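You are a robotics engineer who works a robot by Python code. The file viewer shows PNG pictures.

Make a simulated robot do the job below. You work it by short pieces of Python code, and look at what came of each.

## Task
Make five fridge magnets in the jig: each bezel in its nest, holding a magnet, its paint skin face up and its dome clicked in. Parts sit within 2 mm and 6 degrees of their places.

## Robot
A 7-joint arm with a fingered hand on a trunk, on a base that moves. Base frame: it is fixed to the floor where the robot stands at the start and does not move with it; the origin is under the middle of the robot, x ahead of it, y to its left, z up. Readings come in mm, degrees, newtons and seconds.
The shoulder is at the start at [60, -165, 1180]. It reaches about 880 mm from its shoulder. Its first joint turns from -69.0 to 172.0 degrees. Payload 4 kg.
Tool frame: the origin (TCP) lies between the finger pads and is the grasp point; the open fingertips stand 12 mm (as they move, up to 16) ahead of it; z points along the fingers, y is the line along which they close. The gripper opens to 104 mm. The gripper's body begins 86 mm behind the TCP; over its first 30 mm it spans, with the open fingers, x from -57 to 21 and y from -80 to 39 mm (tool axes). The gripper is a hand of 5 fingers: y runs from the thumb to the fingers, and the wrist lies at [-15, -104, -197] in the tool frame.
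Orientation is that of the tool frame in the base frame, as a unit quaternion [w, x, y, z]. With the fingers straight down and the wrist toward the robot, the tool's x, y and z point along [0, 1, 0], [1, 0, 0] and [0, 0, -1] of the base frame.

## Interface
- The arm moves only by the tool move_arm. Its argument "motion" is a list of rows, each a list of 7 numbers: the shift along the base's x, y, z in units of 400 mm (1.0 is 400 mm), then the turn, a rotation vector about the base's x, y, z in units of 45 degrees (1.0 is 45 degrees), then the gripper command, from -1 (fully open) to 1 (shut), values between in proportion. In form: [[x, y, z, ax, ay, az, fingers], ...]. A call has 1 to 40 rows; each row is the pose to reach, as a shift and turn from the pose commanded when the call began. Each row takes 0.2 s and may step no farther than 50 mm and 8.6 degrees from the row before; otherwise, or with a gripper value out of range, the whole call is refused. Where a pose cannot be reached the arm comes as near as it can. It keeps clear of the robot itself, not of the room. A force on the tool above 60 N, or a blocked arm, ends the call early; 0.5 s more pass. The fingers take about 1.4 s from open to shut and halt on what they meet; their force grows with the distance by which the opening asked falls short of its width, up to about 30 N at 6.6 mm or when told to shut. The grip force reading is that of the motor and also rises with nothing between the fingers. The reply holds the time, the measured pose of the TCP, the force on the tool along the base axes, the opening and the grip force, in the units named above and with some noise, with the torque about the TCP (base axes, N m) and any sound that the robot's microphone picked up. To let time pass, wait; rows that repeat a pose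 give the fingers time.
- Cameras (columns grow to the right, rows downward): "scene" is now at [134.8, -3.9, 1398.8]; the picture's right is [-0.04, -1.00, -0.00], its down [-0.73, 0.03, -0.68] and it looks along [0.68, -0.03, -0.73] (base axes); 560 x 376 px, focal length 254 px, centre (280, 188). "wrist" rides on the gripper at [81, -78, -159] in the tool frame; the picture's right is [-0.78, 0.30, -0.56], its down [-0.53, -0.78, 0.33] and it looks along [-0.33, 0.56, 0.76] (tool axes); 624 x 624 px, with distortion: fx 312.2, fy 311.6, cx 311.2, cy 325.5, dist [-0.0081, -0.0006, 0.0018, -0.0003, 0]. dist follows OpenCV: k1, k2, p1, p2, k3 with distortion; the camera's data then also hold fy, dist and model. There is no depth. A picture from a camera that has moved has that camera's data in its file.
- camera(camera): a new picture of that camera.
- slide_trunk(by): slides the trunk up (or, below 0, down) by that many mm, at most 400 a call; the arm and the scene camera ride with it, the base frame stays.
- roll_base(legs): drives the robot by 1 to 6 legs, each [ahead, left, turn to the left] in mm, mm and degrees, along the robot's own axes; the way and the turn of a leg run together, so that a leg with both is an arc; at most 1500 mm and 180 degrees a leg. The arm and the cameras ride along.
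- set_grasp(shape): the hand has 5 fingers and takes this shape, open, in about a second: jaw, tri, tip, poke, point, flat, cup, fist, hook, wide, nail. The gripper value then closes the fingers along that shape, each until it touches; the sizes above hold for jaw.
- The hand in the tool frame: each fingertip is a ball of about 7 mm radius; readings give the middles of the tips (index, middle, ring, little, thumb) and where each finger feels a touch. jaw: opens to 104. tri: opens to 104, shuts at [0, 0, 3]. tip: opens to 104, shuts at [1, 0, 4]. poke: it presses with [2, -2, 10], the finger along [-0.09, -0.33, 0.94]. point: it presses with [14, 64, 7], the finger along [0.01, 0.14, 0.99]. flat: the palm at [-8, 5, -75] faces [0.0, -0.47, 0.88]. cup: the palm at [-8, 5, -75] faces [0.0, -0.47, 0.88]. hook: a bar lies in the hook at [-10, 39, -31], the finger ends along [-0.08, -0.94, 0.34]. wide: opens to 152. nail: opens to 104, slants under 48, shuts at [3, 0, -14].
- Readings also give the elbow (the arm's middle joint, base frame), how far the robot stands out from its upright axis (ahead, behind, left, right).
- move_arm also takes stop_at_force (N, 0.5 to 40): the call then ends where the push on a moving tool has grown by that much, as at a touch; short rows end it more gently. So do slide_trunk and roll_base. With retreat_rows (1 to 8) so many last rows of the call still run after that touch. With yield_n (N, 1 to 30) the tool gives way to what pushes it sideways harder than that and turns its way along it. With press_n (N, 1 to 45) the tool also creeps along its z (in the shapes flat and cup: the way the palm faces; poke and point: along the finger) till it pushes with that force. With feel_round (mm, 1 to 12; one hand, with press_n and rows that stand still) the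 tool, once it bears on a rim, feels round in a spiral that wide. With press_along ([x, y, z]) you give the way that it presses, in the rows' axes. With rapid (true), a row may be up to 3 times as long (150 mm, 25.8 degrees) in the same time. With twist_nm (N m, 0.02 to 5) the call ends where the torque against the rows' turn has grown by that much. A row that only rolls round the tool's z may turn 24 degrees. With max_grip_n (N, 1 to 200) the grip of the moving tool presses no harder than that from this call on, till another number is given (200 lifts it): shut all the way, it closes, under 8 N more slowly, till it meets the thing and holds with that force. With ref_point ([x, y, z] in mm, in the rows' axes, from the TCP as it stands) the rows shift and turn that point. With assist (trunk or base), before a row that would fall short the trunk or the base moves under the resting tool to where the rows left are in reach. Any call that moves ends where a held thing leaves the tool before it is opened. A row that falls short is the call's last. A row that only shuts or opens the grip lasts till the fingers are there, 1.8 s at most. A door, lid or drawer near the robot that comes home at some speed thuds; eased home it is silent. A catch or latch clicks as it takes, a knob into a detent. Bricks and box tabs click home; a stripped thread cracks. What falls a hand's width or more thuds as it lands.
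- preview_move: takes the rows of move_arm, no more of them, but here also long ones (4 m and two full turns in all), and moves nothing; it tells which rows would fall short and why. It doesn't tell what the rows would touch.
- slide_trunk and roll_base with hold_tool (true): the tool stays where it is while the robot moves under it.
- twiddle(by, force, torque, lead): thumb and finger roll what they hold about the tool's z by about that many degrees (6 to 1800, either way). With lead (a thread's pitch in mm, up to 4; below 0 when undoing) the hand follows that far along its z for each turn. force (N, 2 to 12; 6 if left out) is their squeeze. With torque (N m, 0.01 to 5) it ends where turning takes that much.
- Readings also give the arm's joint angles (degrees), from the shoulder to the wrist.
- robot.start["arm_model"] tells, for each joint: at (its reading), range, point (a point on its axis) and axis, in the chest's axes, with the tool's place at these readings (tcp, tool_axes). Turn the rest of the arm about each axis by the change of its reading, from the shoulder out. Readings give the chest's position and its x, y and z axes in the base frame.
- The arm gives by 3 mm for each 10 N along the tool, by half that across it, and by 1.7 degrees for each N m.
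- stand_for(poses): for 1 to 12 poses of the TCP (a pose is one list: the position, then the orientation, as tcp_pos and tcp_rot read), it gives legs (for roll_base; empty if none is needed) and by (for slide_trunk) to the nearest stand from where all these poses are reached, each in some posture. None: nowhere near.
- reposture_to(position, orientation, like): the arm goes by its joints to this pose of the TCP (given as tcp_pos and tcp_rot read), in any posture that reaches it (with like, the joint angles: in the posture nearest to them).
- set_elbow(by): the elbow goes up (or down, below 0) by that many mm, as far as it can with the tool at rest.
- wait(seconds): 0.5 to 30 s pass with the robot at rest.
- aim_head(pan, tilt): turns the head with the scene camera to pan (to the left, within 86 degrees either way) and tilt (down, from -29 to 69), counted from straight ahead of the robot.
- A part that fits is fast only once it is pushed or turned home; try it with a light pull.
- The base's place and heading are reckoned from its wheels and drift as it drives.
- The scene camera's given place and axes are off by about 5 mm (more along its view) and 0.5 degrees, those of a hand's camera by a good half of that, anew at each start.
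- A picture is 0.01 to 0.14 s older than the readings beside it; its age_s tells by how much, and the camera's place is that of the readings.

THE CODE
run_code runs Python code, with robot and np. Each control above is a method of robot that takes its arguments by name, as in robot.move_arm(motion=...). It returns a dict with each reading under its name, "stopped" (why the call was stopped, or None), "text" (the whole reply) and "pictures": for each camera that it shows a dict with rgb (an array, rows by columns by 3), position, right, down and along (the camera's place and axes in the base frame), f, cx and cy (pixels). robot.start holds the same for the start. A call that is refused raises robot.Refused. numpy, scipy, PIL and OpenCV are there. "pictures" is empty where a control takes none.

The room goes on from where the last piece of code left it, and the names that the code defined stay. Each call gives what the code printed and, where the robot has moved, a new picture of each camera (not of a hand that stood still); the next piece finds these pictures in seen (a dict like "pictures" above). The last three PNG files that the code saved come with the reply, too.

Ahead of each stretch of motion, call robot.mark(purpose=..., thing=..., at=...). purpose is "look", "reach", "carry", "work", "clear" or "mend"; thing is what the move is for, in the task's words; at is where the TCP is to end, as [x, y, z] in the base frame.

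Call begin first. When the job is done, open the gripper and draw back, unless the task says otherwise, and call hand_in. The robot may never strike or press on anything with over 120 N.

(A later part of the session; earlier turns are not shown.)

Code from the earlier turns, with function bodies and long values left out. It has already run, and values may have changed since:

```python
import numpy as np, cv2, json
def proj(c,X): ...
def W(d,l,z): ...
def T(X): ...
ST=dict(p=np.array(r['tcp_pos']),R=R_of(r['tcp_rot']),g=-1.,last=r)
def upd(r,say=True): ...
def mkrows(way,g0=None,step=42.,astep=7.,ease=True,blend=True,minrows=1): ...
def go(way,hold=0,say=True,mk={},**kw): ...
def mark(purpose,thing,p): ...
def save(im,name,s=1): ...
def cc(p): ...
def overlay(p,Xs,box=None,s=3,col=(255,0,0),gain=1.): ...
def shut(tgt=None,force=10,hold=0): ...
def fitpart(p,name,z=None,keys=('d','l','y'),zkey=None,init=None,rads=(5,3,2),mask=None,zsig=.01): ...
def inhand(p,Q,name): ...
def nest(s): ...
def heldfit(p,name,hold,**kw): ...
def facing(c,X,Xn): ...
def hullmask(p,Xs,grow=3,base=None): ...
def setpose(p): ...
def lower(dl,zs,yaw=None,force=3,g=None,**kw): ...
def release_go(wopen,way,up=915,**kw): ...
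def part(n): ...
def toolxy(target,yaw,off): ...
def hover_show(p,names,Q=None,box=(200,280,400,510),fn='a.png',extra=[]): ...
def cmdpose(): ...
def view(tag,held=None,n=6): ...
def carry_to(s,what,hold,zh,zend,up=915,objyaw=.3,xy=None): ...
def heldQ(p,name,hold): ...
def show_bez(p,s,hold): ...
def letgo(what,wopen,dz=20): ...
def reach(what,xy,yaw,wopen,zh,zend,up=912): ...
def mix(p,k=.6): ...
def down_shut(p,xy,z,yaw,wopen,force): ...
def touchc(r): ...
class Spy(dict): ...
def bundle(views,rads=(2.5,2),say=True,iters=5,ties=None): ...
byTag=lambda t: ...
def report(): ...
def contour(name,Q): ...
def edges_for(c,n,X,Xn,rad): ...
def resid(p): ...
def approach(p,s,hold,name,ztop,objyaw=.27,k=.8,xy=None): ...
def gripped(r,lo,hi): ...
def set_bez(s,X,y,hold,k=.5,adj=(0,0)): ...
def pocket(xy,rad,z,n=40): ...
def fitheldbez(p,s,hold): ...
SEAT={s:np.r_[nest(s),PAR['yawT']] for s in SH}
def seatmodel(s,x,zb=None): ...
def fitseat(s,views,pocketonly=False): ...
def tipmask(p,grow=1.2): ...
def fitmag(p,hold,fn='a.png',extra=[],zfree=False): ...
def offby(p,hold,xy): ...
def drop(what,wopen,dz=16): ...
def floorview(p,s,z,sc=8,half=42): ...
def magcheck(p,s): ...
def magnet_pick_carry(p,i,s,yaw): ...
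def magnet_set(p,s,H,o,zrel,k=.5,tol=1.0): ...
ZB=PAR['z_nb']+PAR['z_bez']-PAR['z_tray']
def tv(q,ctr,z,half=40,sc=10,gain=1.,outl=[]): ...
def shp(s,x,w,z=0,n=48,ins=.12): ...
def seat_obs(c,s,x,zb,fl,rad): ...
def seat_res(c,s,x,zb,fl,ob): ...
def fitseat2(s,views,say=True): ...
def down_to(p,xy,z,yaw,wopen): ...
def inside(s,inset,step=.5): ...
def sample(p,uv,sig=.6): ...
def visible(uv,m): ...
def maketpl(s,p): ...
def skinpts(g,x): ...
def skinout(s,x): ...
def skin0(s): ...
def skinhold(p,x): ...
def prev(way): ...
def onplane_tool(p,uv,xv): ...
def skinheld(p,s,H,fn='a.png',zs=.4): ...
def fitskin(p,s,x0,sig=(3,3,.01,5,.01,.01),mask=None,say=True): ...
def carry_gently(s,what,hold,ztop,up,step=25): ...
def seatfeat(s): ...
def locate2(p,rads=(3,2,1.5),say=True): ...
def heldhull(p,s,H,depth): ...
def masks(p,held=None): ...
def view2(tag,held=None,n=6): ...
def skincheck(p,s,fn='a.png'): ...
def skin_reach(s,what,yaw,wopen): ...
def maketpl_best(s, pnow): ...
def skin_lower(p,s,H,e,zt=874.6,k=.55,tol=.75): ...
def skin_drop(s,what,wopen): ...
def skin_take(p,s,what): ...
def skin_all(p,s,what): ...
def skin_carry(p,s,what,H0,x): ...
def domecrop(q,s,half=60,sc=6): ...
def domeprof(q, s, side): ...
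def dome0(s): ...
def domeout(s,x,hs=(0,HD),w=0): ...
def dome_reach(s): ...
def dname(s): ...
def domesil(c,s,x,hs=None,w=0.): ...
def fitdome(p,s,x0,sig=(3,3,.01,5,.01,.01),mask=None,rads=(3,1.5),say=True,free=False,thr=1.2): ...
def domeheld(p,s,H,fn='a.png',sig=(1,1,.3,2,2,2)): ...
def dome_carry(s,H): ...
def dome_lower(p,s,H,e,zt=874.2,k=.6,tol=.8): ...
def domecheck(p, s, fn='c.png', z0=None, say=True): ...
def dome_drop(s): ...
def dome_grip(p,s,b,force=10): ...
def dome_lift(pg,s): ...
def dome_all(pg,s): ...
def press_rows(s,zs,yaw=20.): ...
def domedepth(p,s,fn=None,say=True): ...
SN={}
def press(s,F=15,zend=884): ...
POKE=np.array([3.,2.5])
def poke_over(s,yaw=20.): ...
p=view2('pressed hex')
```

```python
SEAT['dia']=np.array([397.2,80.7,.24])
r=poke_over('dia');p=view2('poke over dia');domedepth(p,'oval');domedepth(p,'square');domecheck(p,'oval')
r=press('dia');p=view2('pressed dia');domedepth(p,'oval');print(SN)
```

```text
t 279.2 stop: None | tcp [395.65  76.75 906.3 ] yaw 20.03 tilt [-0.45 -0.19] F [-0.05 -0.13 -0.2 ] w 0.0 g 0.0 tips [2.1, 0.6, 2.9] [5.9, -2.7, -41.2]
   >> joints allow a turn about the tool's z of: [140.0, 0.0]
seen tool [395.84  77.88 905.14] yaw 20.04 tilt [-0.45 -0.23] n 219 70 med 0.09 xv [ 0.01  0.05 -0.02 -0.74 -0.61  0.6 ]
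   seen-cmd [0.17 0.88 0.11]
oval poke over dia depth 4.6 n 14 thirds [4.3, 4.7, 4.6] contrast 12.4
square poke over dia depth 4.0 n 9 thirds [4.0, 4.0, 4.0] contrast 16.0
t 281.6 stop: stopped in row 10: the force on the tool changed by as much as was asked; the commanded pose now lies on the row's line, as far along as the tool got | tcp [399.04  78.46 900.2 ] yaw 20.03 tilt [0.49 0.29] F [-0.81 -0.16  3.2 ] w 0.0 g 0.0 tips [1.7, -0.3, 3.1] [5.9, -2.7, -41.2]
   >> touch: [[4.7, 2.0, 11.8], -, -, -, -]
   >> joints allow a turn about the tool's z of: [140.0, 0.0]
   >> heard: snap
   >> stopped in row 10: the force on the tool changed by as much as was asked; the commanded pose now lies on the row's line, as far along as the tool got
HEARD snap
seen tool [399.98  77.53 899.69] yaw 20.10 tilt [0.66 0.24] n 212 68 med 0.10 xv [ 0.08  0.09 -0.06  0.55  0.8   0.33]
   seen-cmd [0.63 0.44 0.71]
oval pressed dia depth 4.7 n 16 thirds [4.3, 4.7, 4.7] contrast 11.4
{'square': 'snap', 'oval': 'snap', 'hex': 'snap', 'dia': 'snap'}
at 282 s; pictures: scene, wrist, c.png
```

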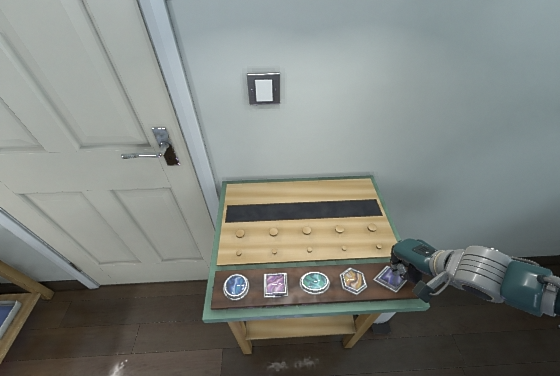

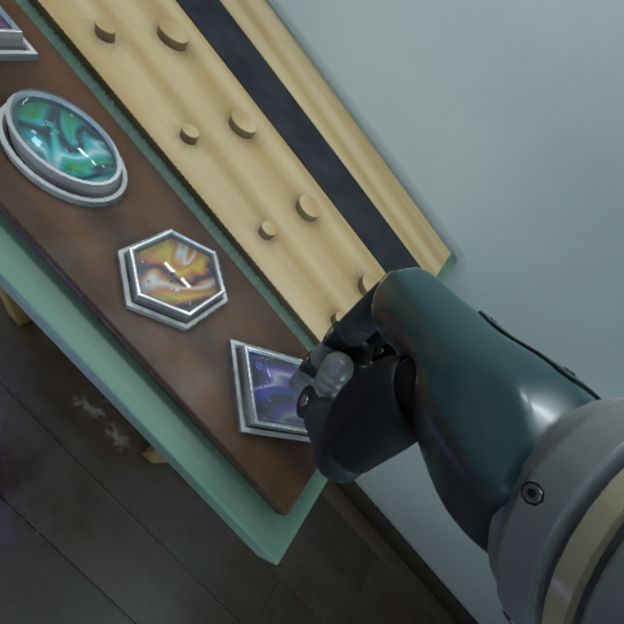

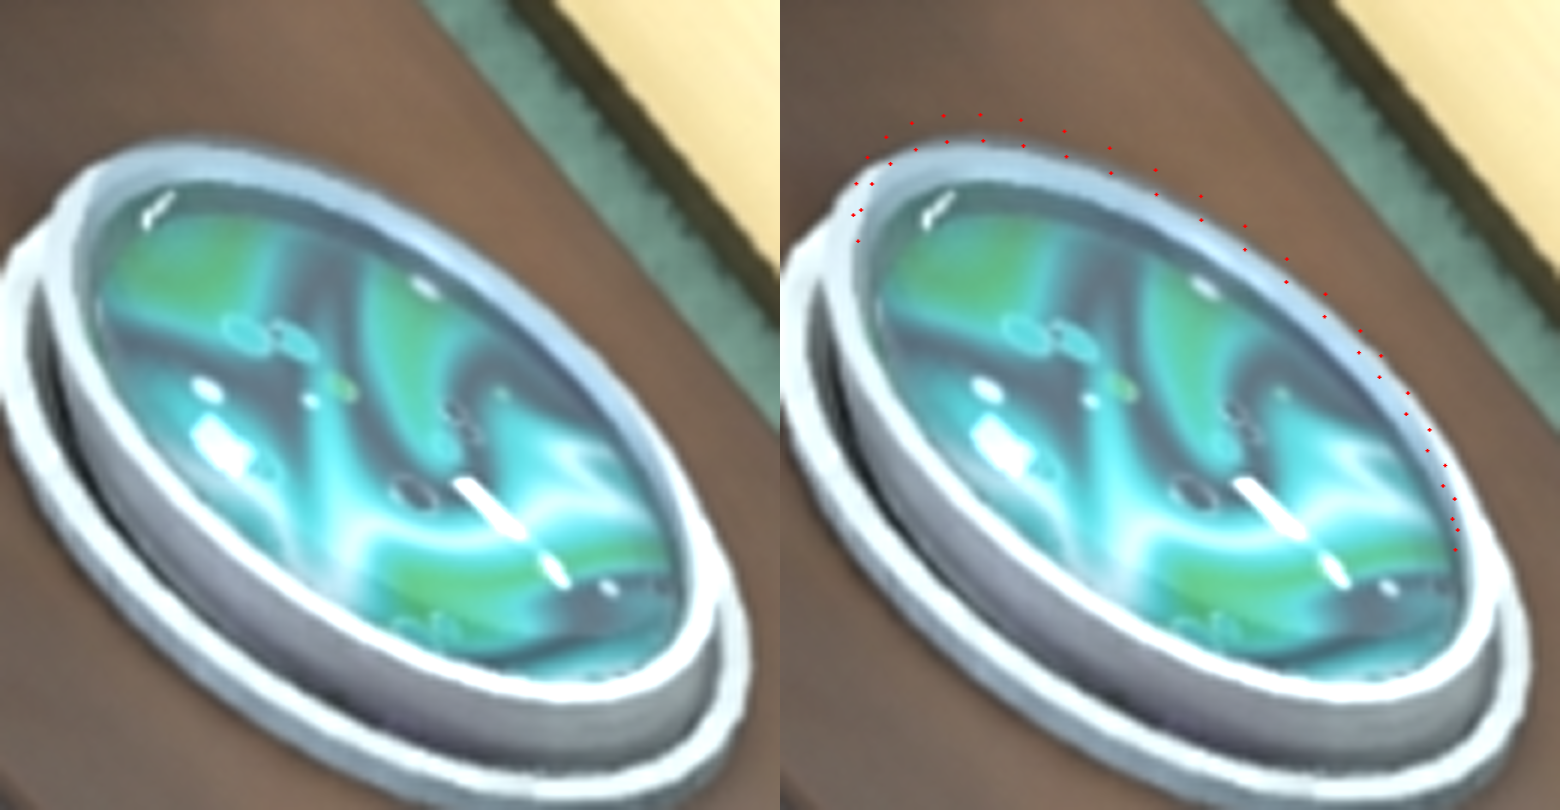

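```python
ST['p']=cmdpose();here=T(ST['p'])
way=[((here[0]-2,here[1]-1,930),None,None),((255,-10,975),20,None)]
tx=robot.preview_move(motion=mkrows(way))['text'];print(tx[:200])
if tx.startswith('every row'):
    mark('clear','diamond dome',(255,-10,975))
    r=go(way)
    r=upd(robot.set_grasp(shape='jaw'));print(r['width'],r['fingertips'])
```

```text
every row is in reach
fingertips at the last pose, as now bent (base frame): [[226.0, -116.0, 972.0], [221.0, -127.0, 1022.0], [217.0, -142.0, 1030.0], [214.0, -154.0, 1036.0], [224.0, -112.0, 1016.0]
t 283.4 stop: None | tcp [252.6  -10.23 974.4 ] yaw 20.19 tilt [ 0.06 -0.15] F [ 0.22 -0.23  0.  ] w 0.0 g 0.0 tips [2.6, 1.2, 3.2] [5.9, -2.7, -41.2]
   >> joints allow a turn about the tool's z of: [0.0, -190.0]
t 284.3 stop: None | tcp [252.96 -10.28 973.9 ] yaw 20.03 tilt [-0.17 -0.42] F [-0.52  0.64 -0.5 ] w 97.8 g 0.0 tips [5.6, 57.9, 3.1] [-0.1, -58.0, 1.6]
97.8 [[5.6, 57.9, 3.1], [-10.5, 55.4, 4.4], [-28.6, 51.0, 2.4], [-43.0, 47.5, -14.7], [-0.1, -58.0, 1.6]]
at 284 s; pictures: scene, wrist
```

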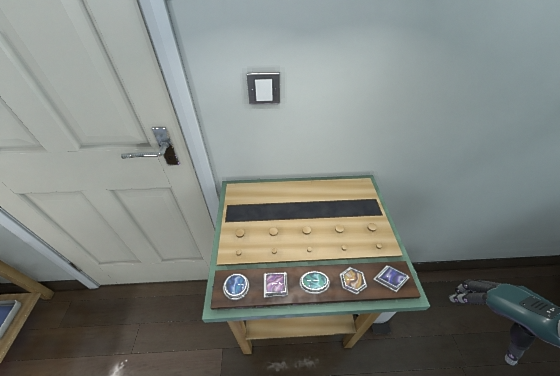

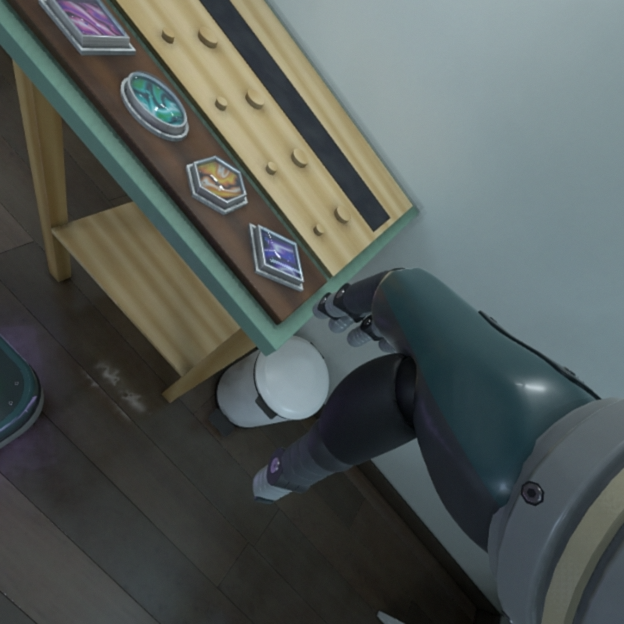

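```python
p=view2('final',n=10)
ims=[]
for s in('square','oval','hex','dia'):
    try: domedepth(p,s)
    except Exception as e: print(s,e)
    c=cc(p);Xs=[]
    for zb in(ZB-4.85,ZB-3.):
        u,n,near,X=domesil(c,s,np.r_[SEAT[s][:2],zb,SEAT[s][2],0,0]);Xs.append(X[~near][::5])
    u=np.clip(proj(c,np.array([W(*SEAT[s][:2],ZB-3)]))[0].astype(int),45,579)
    ims.append(overlay(p,Xs,box=(u[0]-45,u[1]-45,u[0]+45,u[1]+45),s=8,gain=1.4))
save(np.vstack([np.hstack(ims[:2]),np.hstack(ims[2:])]),'a.png')
im=np.mean([robot.camera(camera='scene')['pictures']['scene']['rgb'].astype(np.float32) for _ in range(6)],0)
save(im[165:330,190:440],'b.png',6)
```

```text
seen tool [252.92  -9.49 974.33] yaw 20.01 tilt [-0.07 -0.27] n 368 74 med 0.12 xv [ 0.08  0.06  0.1   0.37  0.27 -0.84]
   seen-cmd [-1.67  0.68 -0.66]
square no free edge 0
oval final depth 4.8 n 8 thirds [4.8, 4.8, 4.9] contrast 12.7
hex no free edge 0
dia no free edge 0
at 284 s; pictures: scene, wrist, a.png, b.png
```

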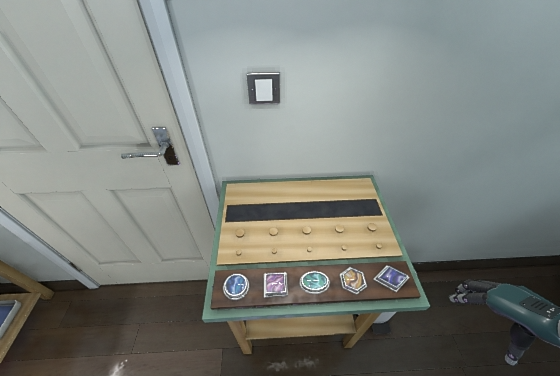

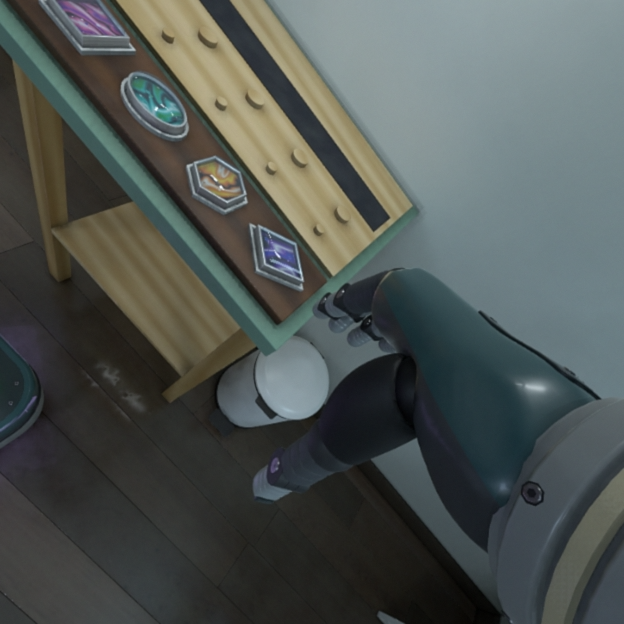

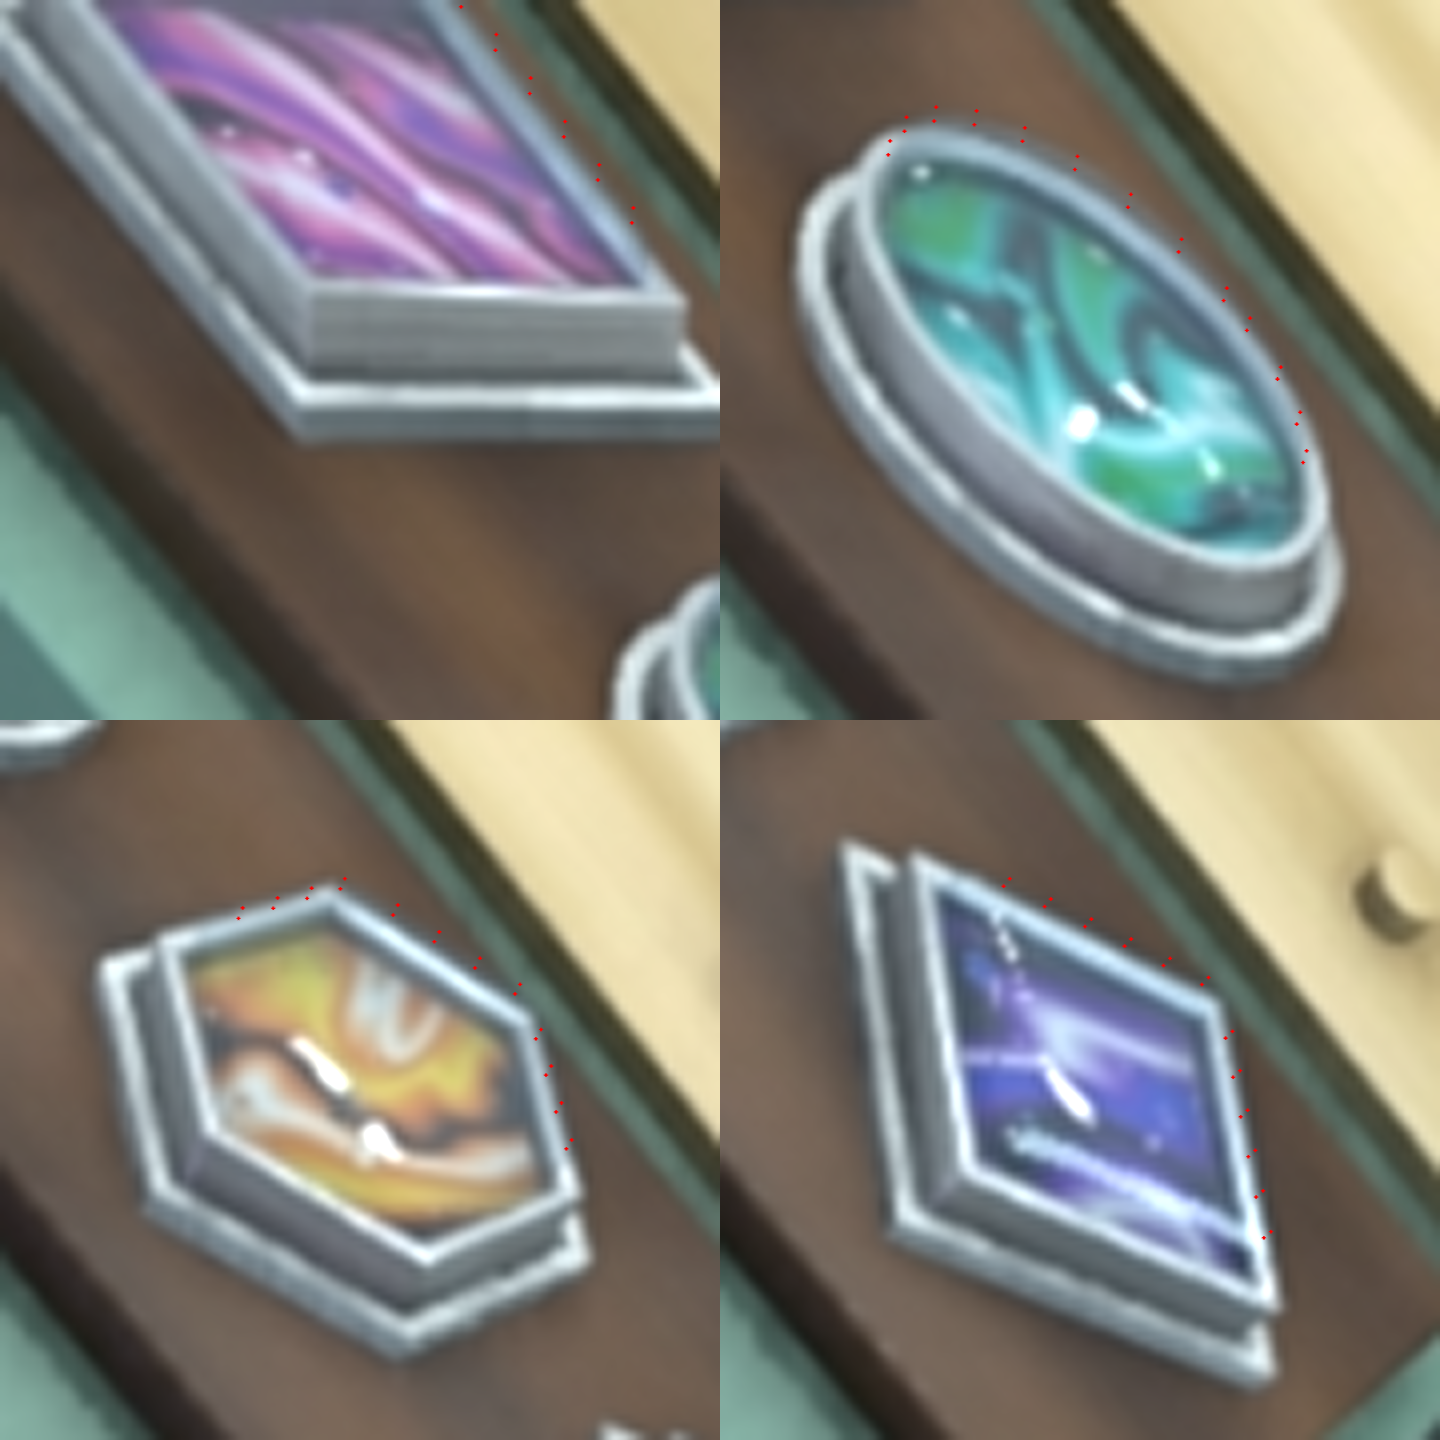

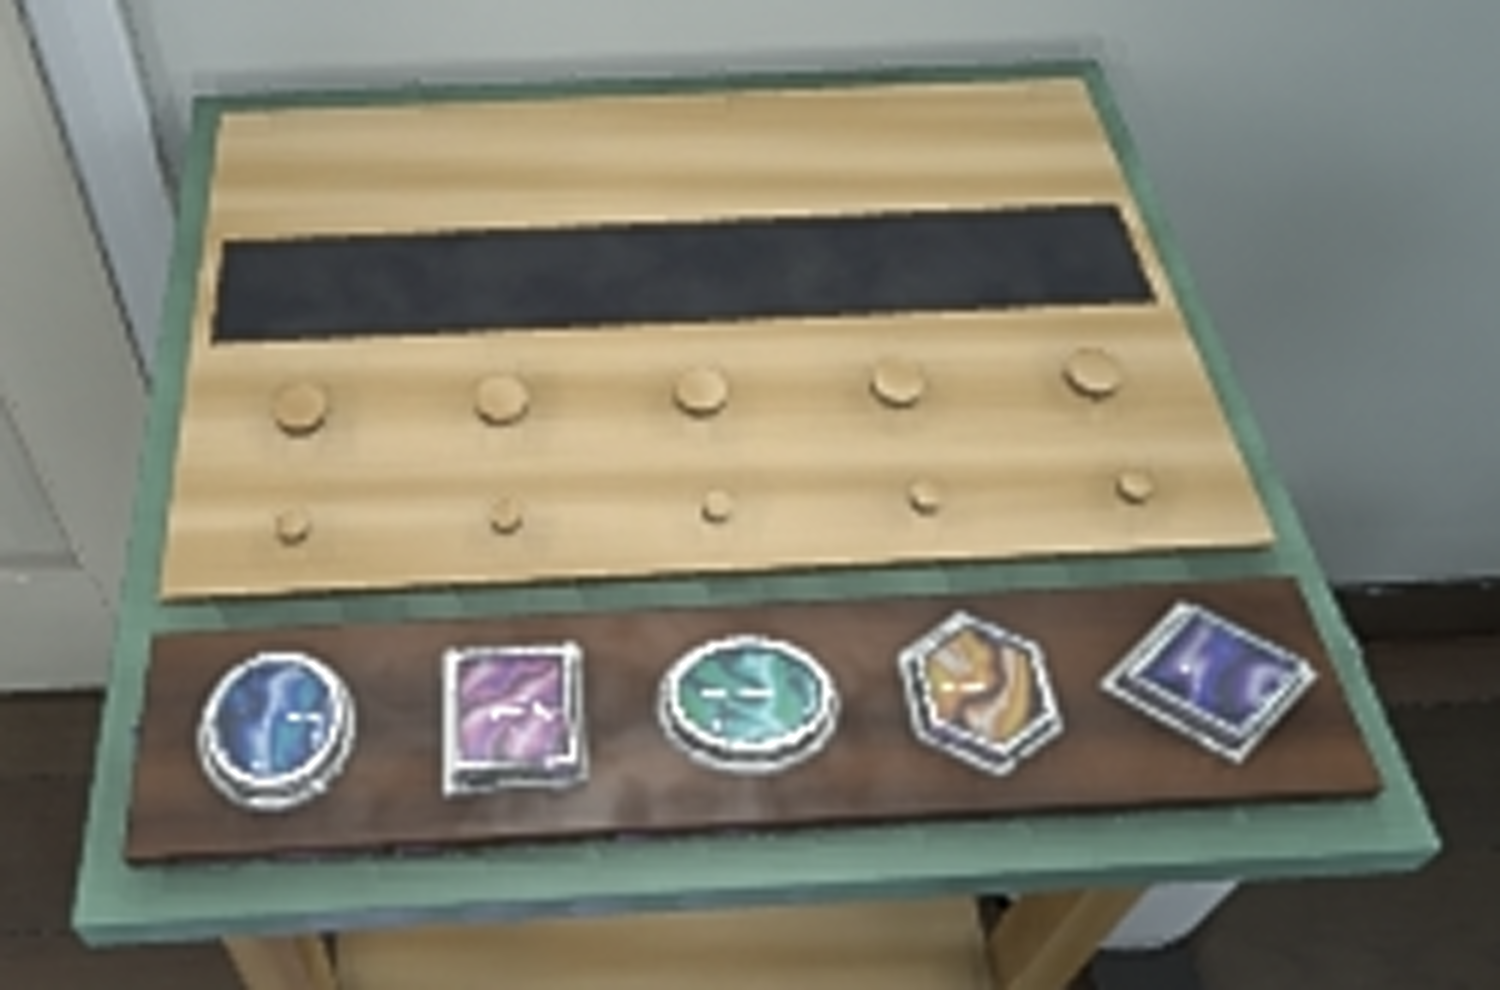

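Request:
hand_in()

```text
Handed in.
```

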